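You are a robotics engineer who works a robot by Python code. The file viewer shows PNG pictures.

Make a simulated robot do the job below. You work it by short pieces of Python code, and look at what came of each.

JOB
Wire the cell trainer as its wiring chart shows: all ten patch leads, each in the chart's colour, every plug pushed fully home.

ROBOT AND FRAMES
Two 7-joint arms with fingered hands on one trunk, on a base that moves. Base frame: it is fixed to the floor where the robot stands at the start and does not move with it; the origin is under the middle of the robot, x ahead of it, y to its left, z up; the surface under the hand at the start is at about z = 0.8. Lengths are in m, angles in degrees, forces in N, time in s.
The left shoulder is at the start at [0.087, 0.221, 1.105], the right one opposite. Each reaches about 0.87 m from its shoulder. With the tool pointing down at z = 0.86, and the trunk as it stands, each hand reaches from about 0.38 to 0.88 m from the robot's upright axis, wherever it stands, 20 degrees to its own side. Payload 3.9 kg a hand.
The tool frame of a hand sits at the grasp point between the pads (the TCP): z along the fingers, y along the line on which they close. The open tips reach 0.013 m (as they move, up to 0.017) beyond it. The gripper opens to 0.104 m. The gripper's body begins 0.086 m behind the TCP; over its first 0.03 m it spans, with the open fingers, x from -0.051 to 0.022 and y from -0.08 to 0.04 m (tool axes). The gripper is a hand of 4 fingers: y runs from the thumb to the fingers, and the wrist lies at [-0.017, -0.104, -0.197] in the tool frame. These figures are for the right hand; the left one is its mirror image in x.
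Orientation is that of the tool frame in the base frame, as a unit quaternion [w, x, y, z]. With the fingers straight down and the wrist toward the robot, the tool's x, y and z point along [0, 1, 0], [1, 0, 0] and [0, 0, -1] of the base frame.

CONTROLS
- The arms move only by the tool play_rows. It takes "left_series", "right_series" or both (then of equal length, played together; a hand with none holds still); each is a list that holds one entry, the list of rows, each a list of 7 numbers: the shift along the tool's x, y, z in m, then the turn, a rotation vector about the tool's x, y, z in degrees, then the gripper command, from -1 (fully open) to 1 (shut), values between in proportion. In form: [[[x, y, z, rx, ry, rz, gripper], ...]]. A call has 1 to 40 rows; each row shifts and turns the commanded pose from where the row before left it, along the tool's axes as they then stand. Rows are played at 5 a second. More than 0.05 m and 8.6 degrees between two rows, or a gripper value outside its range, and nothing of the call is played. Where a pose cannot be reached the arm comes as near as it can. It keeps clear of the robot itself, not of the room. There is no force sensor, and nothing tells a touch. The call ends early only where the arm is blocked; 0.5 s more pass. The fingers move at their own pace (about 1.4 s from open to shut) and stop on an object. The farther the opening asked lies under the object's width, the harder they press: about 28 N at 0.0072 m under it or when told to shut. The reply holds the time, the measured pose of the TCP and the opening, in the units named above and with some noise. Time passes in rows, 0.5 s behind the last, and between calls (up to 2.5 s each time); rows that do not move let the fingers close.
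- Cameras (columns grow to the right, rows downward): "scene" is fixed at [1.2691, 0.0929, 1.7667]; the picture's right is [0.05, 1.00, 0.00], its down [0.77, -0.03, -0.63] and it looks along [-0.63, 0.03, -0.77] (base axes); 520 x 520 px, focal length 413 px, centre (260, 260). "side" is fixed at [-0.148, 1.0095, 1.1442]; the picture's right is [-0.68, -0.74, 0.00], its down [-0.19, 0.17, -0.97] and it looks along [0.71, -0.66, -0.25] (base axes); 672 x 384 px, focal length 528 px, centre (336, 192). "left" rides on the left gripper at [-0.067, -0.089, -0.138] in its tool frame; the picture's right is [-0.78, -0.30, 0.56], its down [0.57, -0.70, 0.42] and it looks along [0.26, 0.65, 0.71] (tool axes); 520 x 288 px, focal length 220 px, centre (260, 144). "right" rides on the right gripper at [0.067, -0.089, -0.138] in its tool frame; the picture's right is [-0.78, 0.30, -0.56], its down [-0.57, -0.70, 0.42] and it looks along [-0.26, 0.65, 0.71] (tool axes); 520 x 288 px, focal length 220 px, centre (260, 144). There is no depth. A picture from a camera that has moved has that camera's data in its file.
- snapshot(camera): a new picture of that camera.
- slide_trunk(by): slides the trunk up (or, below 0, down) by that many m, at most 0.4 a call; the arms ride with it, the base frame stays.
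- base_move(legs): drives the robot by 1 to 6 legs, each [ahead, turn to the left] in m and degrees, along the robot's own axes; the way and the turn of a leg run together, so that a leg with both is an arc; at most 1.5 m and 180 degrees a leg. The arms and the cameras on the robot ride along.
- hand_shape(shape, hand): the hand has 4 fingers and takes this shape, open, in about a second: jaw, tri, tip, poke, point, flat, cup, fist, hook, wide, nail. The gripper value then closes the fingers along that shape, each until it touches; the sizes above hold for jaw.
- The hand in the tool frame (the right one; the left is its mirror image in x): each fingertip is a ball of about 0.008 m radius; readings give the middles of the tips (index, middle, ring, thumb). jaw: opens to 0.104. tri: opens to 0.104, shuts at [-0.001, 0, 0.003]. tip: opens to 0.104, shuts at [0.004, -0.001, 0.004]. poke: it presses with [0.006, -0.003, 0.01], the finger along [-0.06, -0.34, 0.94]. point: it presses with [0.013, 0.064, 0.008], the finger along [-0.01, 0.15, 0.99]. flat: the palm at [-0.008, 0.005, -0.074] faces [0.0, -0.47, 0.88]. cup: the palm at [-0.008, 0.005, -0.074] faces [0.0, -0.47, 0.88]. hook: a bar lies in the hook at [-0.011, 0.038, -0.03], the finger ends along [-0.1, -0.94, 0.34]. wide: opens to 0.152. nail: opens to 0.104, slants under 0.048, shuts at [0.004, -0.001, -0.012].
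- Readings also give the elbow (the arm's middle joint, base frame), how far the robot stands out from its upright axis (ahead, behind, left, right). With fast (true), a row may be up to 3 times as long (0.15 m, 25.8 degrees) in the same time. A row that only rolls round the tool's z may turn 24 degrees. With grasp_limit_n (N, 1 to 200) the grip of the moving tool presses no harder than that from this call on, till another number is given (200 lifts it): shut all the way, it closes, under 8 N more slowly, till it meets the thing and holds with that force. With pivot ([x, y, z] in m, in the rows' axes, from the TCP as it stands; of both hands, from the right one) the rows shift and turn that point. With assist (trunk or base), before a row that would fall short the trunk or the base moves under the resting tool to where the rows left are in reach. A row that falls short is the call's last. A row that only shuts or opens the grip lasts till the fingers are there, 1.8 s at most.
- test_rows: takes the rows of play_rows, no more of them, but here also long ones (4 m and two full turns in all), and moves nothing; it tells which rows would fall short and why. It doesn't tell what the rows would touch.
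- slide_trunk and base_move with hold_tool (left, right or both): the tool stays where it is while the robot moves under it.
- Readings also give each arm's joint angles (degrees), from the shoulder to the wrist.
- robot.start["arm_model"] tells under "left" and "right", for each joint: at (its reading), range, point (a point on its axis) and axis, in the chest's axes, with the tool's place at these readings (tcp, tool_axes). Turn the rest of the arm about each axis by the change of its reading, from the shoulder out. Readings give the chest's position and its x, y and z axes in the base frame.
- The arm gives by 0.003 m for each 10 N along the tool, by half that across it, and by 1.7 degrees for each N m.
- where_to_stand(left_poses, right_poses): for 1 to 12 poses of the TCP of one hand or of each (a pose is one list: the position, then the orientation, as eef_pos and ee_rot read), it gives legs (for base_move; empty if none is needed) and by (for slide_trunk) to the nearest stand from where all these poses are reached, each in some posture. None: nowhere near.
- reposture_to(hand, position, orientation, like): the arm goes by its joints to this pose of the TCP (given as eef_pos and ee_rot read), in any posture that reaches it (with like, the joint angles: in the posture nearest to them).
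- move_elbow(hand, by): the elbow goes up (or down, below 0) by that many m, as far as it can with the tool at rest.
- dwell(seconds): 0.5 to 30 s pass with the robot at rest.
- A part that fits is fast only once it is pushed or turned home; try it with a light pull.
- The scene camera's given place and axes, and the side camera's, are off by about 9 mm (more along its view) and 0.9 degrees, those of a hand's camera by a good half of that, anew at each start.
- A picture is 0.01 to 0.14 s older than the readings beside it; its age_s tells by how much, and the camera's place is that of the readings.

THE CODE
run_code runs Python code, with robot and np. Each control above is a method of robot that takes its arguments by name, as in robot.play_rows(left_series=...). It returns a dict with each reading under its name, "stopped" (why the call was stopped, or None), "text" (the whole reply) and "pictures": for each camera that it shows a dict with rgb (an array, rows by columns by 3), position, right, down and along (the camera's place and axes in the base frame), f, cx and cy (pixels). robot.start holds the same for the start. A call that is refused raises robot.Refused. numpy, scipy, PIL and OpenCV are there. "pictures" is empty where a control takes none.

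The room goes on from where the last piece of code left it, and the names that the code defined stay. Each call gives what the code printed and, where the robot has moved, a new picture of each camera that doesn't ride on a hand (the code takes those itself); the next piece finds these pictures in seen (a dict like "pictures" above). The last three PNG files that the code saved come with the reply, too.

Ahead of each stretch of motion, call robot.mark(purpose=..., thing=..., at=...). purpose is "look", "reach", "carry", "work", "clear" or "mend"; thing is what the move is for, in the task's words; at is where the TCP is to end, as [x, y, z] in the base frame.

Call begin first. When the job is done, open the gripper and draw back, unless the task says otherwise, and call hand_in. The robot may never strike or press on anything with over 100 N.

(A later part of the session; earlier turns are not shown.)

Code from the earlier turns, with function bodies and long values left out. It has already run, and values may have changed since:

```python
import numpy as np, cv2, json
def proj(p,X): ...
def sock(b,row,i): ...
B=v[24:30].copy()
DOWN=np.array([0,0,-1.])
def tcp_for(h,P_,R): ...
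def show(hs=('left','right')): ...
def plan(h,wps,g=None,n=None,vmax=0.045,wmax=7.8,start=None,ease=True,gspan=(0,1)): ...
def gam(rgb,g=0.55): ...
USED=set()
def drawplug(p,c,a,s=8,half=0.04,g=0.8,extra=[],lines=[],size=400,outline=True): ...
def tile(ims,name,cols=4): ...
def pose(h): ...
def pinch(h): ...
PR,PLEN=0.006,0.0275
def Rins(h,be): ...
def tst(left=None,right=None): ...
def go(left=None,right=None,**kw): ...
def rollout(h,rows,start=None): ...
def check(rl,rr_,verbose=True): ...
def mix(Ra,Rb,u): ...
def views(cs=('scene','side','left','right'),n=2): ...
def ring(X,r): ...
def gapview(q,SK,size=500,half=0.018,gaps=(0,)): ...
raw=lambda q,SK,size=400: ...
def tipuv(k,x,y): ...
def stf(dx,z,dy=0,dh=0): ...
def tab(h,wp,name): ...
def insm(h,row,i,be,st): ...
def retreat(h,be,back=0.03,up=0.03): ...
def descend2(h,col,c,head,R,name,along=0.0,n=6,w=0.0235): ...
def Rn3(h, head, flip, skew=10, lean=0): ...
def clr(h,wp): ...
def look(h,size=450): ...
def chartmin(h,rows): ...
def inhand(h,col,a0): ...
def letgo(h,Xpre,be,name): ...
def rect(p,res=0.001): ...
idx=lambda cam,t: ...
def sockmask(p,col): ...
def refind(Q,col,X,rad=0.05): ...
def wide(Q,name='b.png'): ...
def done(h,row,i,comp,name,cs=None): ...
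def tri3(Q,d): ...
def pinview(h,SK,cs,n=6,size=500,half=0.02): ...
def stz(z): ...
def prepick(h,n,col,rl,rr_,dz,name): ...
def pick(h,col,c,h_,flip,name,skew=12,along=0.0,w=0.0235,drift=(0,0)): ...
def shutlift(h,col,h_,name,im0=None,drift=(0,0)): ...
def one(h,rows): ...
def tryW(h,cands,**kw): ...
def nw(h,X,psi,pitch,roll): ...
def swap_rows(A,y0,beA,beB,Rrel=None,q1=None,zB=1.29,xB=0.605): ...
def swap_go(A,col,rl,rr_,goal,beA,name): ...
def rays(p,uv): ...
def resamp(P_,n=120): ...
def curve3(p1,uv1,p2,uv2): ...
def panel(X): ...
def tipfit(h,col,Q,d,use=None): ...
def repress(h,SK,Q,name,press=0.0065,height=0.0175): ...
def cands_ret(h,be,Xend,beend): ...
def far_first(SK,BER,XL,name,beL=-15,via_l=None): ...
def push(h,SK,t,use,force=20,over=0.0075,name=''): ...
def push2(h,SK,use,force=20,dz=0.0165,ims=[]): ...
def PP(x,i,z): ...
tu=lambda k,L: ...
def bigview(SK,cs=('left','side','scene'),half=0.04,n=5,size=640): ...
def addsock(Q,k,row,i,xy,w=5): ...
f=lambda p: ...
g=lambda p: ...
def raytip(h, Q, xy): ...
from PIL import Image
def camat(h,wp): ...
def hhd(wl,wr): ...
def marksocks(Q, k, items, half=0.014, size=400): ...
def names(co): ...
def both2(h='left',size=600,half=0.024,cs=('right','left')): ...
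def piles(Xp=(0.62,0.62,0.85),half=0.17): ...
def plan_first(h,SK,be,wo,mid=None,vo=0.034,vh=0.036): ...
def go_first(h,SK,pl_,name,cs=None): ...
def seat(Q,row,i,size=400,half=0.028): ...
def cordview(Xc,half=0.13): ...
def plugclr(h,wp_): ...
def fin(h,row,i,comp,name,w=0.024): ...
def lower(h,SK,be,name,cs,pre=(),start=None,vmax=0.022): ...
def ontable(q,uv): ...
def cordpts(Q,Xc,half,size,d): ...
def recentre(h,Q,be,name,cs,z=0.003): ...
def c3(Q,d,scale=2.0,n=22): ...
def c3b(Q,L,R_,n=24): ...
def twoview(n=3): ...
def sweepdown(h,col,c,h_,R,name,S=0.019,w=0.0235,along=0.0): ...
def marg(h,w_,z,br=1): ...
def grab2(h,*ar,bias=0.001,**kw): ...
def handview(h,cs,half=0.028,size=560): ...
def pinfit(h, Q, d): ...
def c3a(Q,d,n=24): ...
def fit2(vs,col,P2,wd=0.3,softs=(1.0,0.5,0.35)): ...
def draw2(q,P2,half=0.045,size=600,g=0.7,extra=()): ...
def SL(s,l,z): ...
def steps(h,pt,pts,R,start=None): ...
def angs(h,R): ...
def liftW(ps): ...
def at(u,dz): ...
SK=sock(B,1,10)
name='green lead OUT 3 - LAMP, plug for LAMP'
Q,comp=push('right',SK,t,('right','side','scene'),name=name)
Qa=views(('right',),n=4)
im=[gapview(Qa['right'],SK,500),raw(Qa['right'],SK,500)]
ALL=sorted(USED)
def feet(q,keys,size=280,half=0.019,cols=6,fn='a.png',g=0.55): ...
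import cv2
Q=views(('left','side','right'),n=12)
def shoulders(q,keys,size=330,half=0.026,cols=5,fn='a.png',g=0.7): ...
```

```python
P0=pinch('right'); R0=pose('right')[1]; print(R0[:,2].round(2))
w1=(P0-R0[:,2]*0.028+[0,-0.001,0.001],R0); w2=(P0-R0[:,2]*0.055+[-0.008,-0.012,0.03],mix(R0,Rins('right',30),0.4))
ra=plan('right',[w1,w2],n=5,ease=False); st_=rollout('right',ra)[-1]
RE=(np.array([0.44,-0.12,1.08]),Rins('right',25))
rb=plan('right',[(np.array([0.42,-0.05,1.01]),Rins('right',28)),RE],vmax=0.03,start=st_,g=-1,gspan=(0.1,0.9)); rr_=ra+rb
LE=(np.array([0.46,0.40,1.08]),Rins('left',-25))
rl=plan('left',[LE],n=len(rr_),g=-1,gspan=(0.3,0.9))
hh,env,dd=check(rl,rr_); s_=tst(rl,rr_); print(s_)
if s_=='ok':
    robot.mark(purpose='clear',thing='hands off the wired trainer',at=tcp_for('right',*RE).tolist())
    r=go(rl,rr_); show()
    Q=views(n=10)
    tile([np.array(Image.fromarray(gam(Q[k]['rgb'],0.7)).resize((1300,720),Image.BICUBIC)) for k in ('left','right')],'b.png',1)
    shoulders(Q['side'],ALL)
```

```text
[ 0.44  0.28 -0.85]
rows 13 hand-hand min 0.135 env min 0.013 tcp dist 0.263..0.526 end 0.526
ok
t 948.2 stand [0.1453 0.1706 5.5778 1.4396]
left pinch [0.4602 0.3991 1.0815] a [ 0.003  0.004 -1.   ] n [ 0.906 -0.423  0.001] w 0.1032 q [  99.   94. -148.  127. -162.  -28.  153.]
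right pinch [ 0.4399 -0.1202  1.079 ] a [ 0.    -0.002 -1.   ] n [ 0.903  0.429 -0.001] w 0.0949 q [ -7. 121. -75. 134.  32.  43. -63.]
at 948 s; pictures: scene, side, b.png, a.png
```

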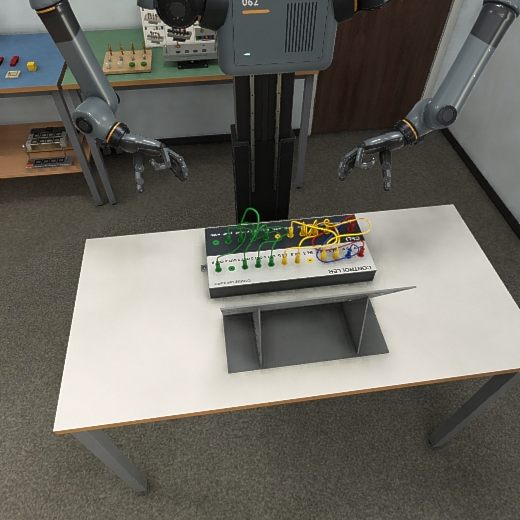

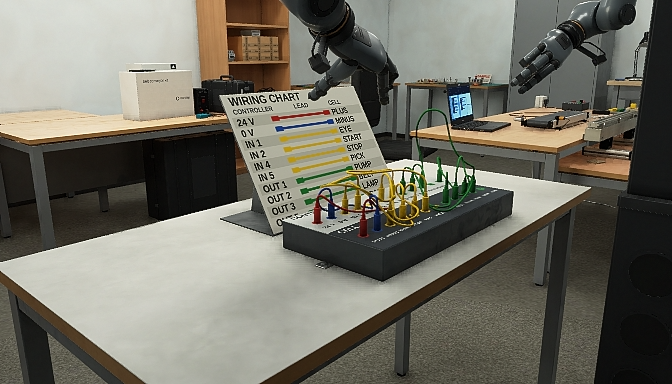

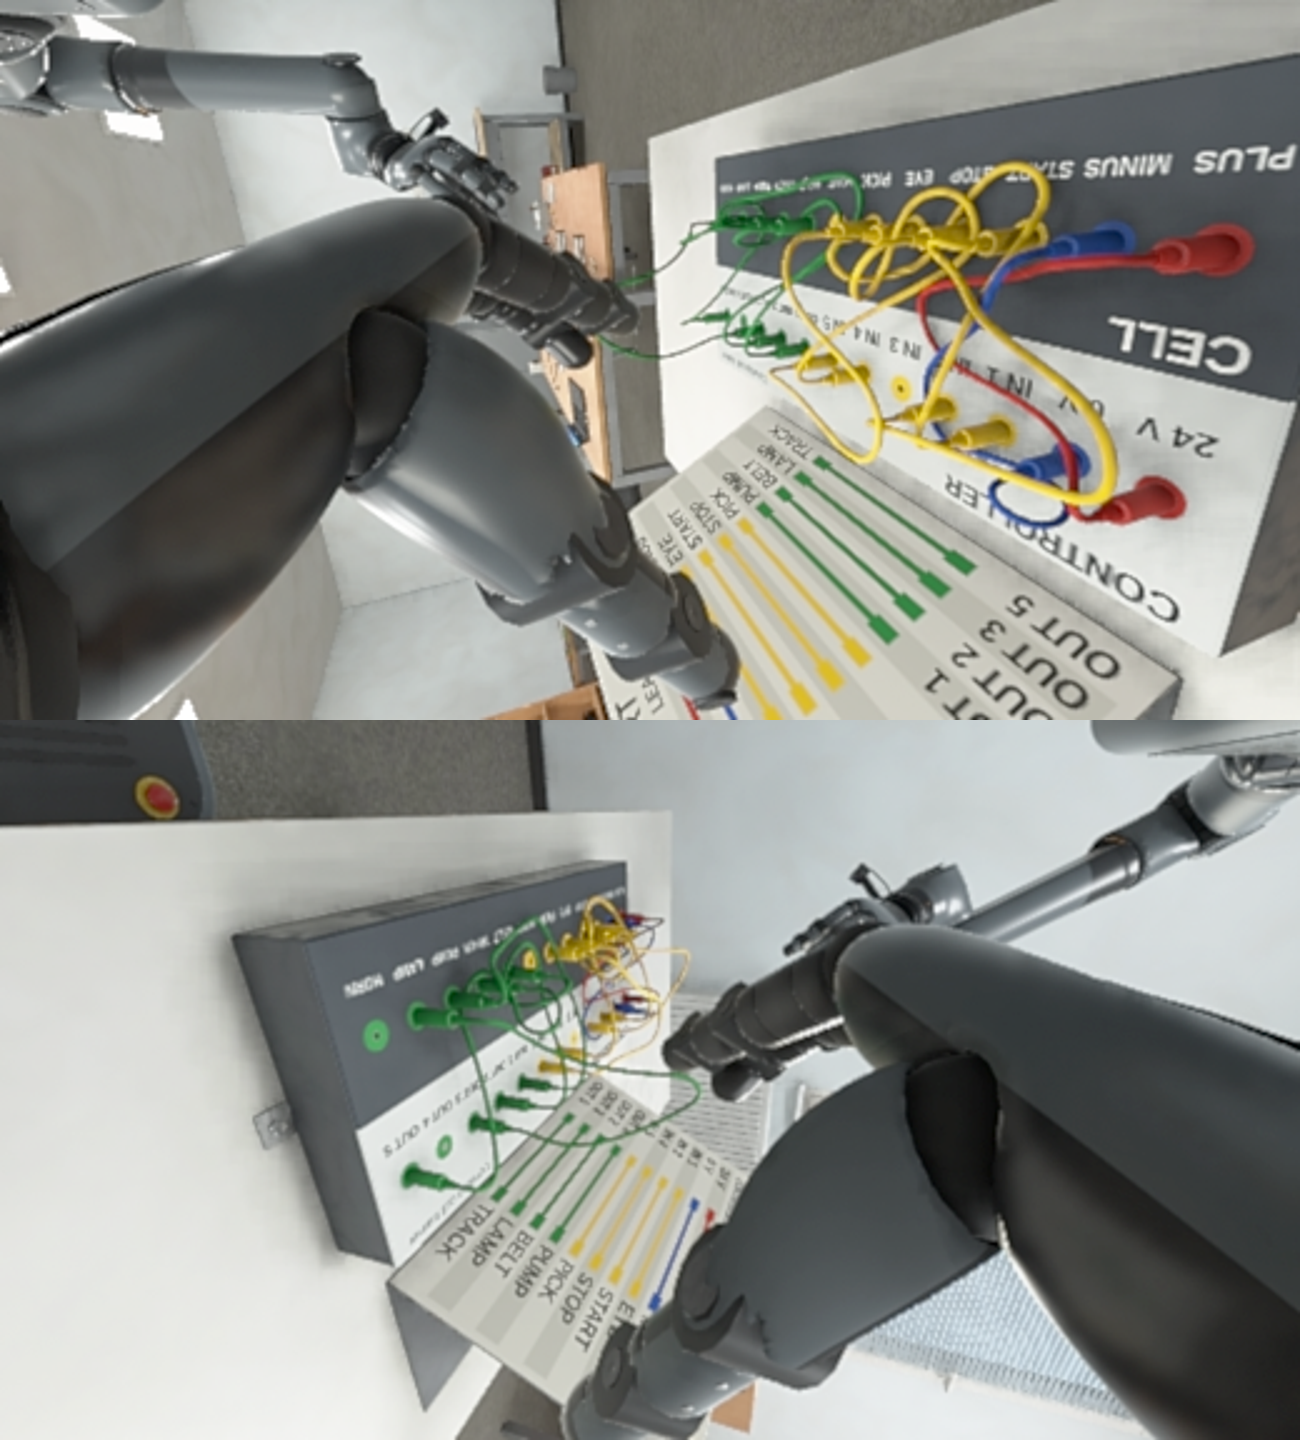

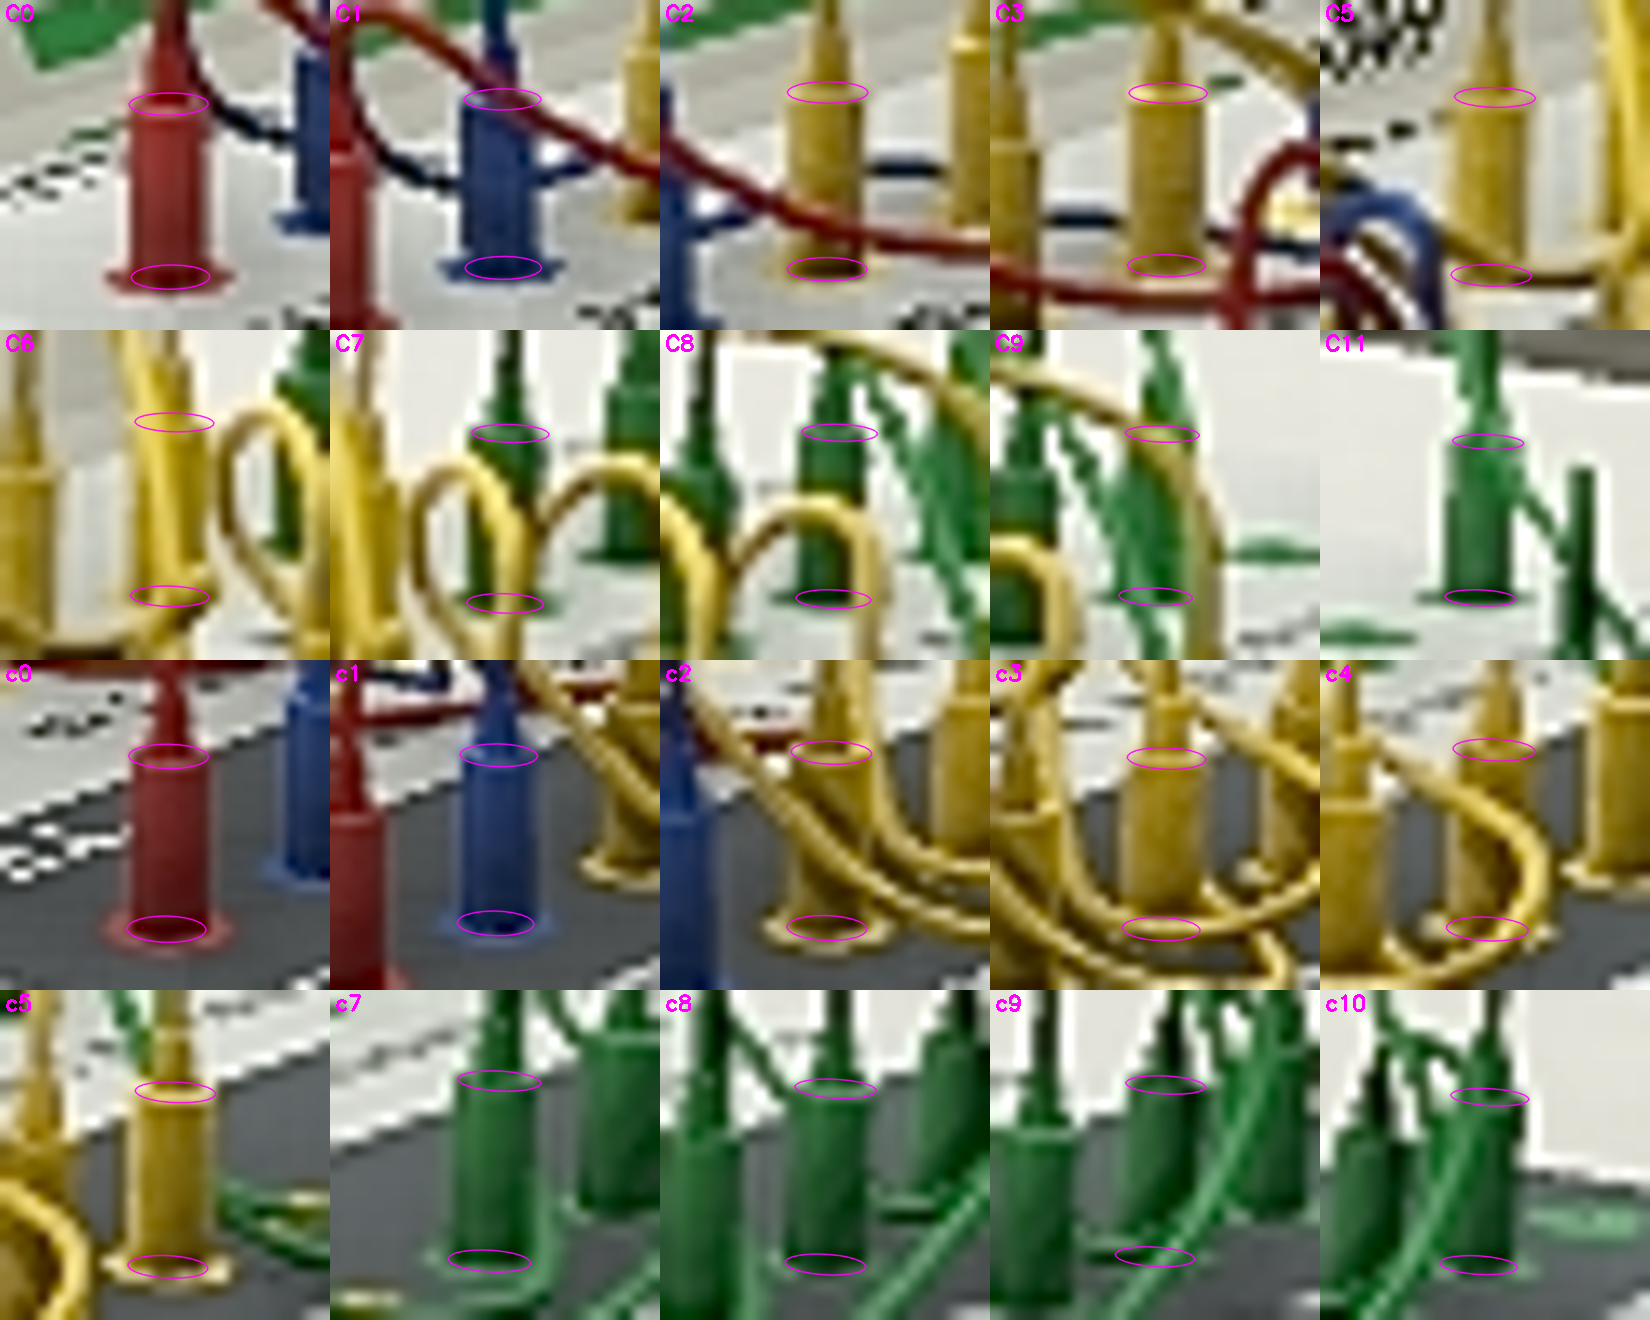

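```python
feet(Q['left'],[(0,0),(0,1),(0,2),(0,3),(0,5),(1,0),(1,1),(1,2),(1,3),(1,5)],size=330,cols=5,fn='a.png')
feet(Q['right'],[(0,11),(0,9),(0,8),(0,7),(0,6),(1,10),(1,9),(1,8),(1,7),(0,5)],size=330,cols=5,fn='b.png')
Image.fromarray(gam(Q['side']['rgb'],0.8)).crop((215,75,525,290)).resize((1550,1075),Image.BICUBIC).save('c.png')
```

```text
at 948 s; pictures: a.png, b.png, c.png
```

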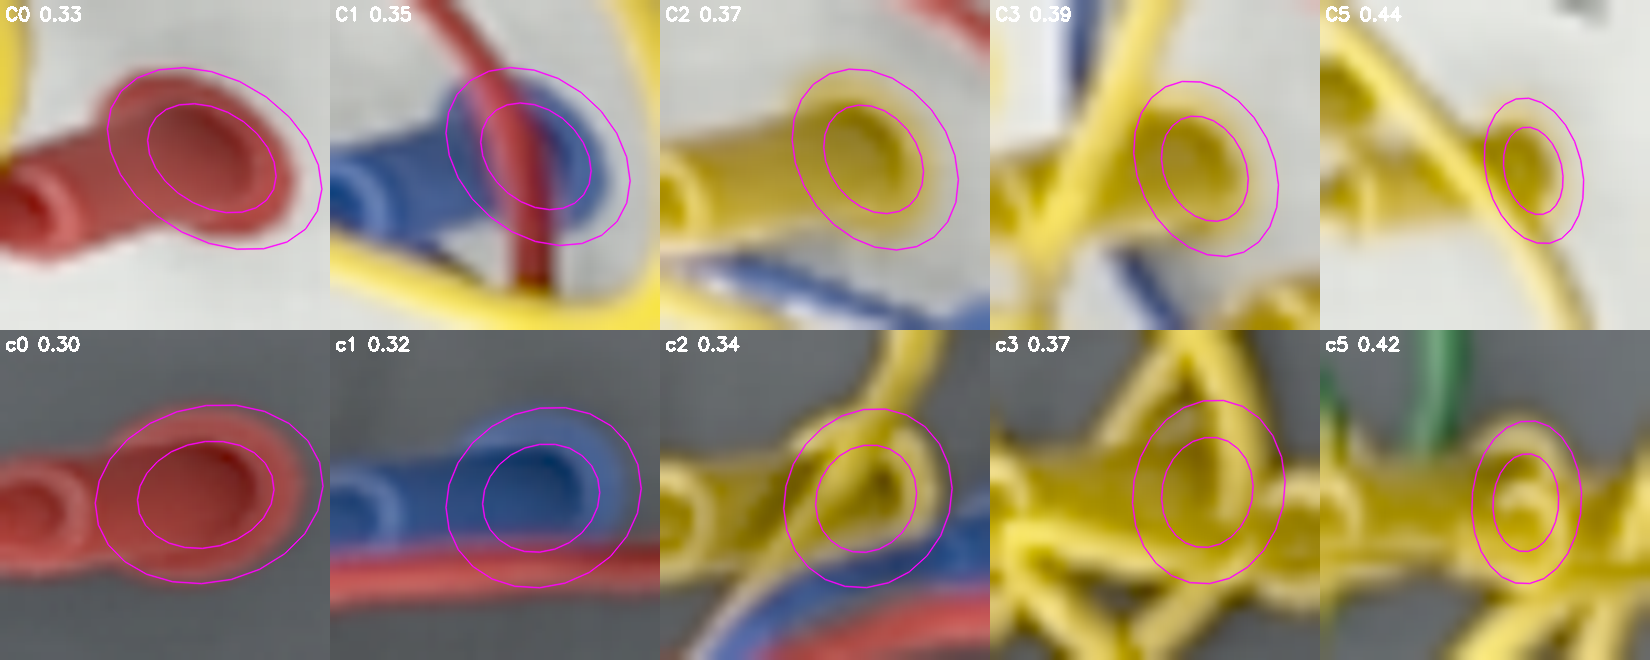

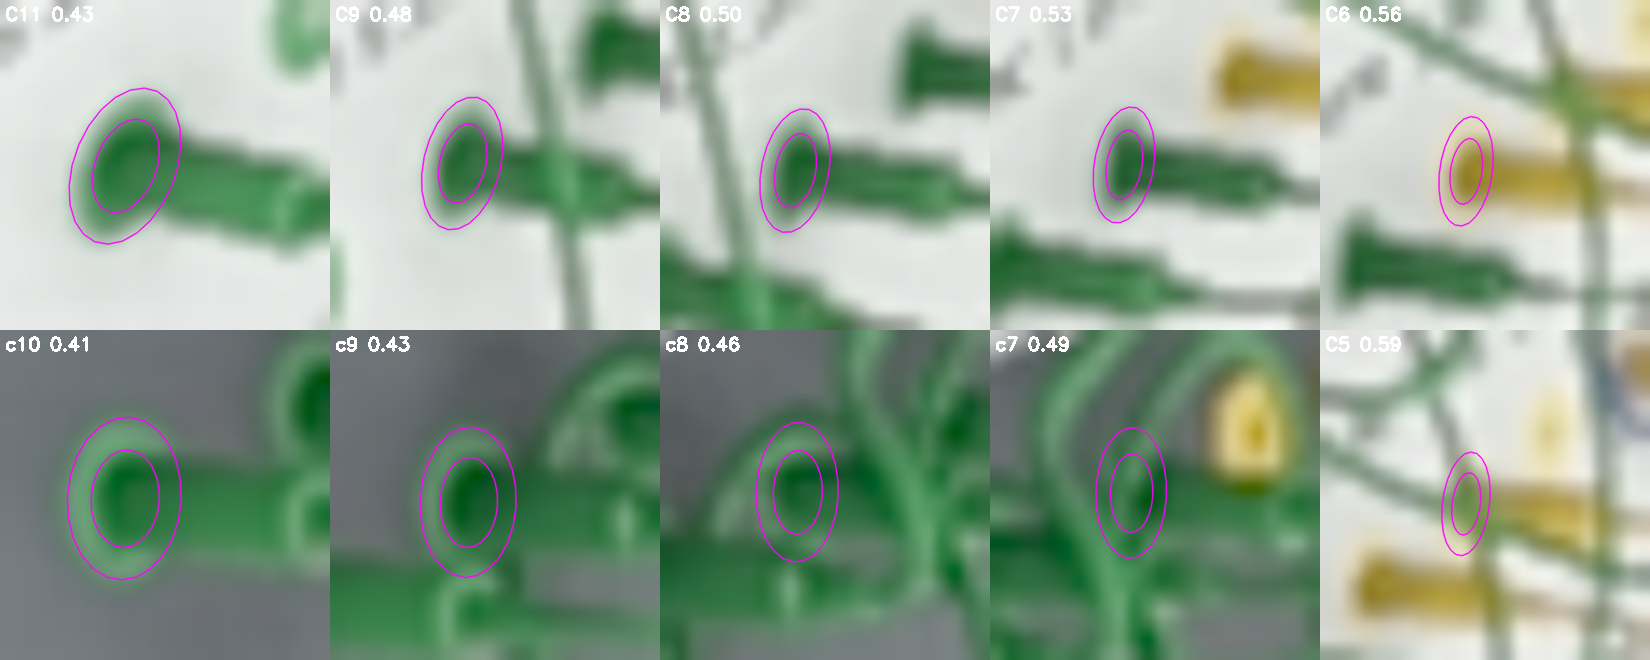

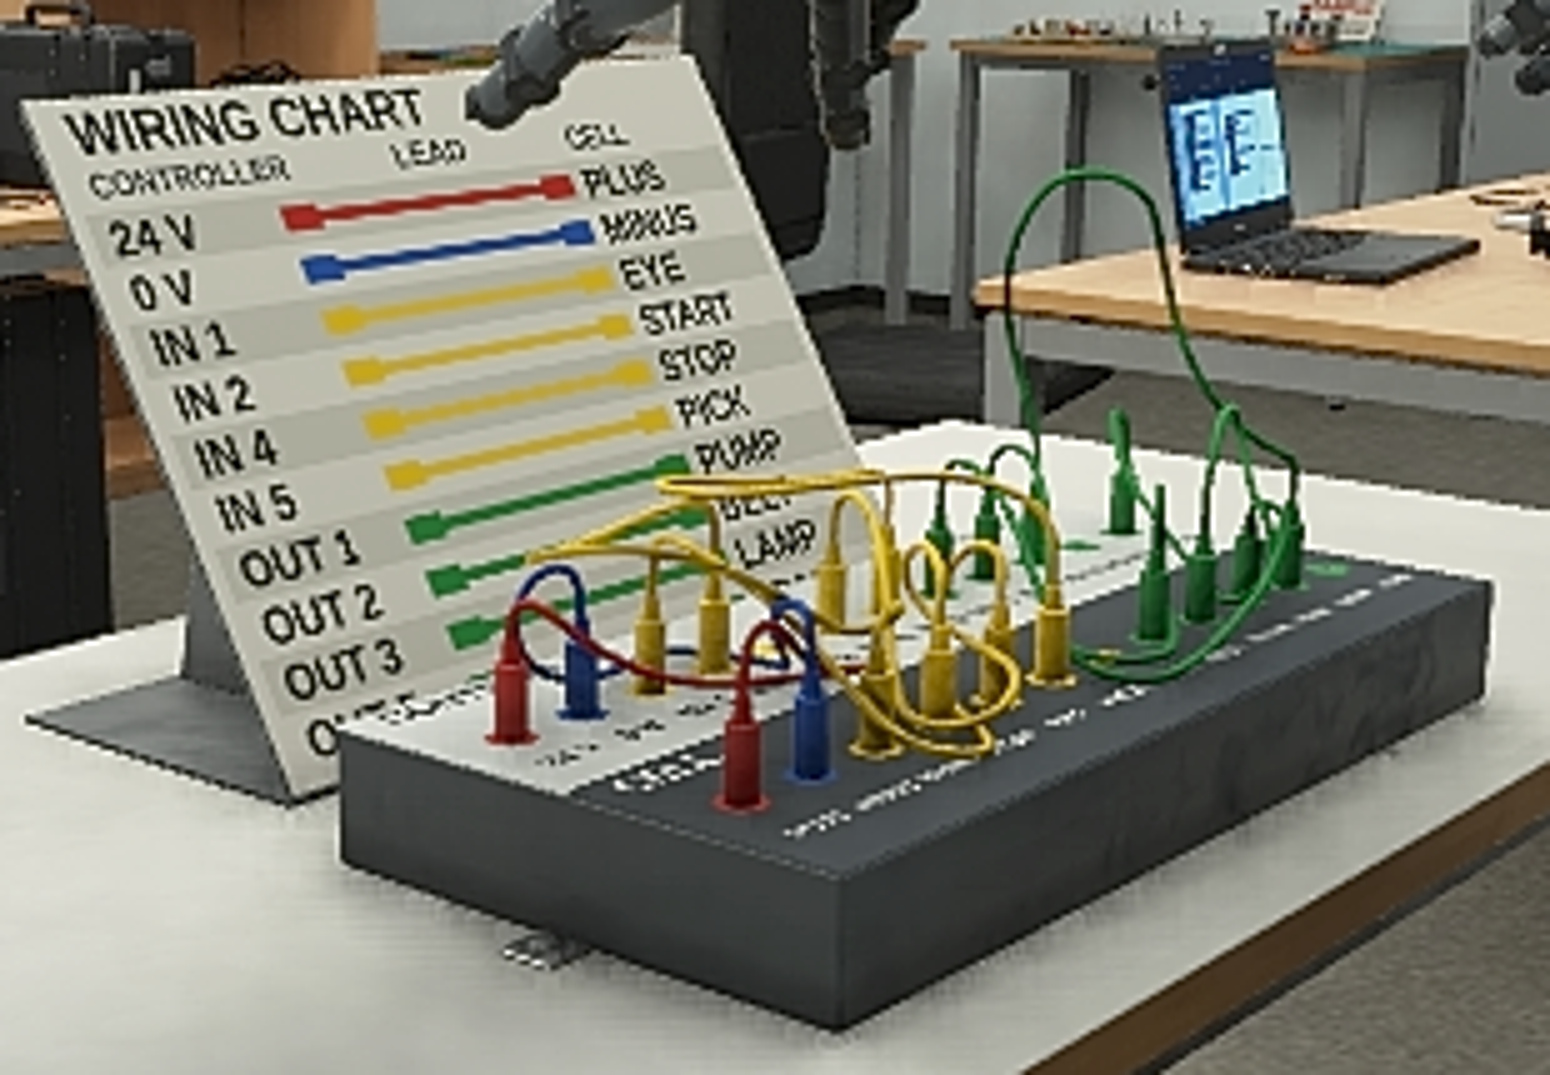

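Request:
hand_in()

```text
Handed in.
```

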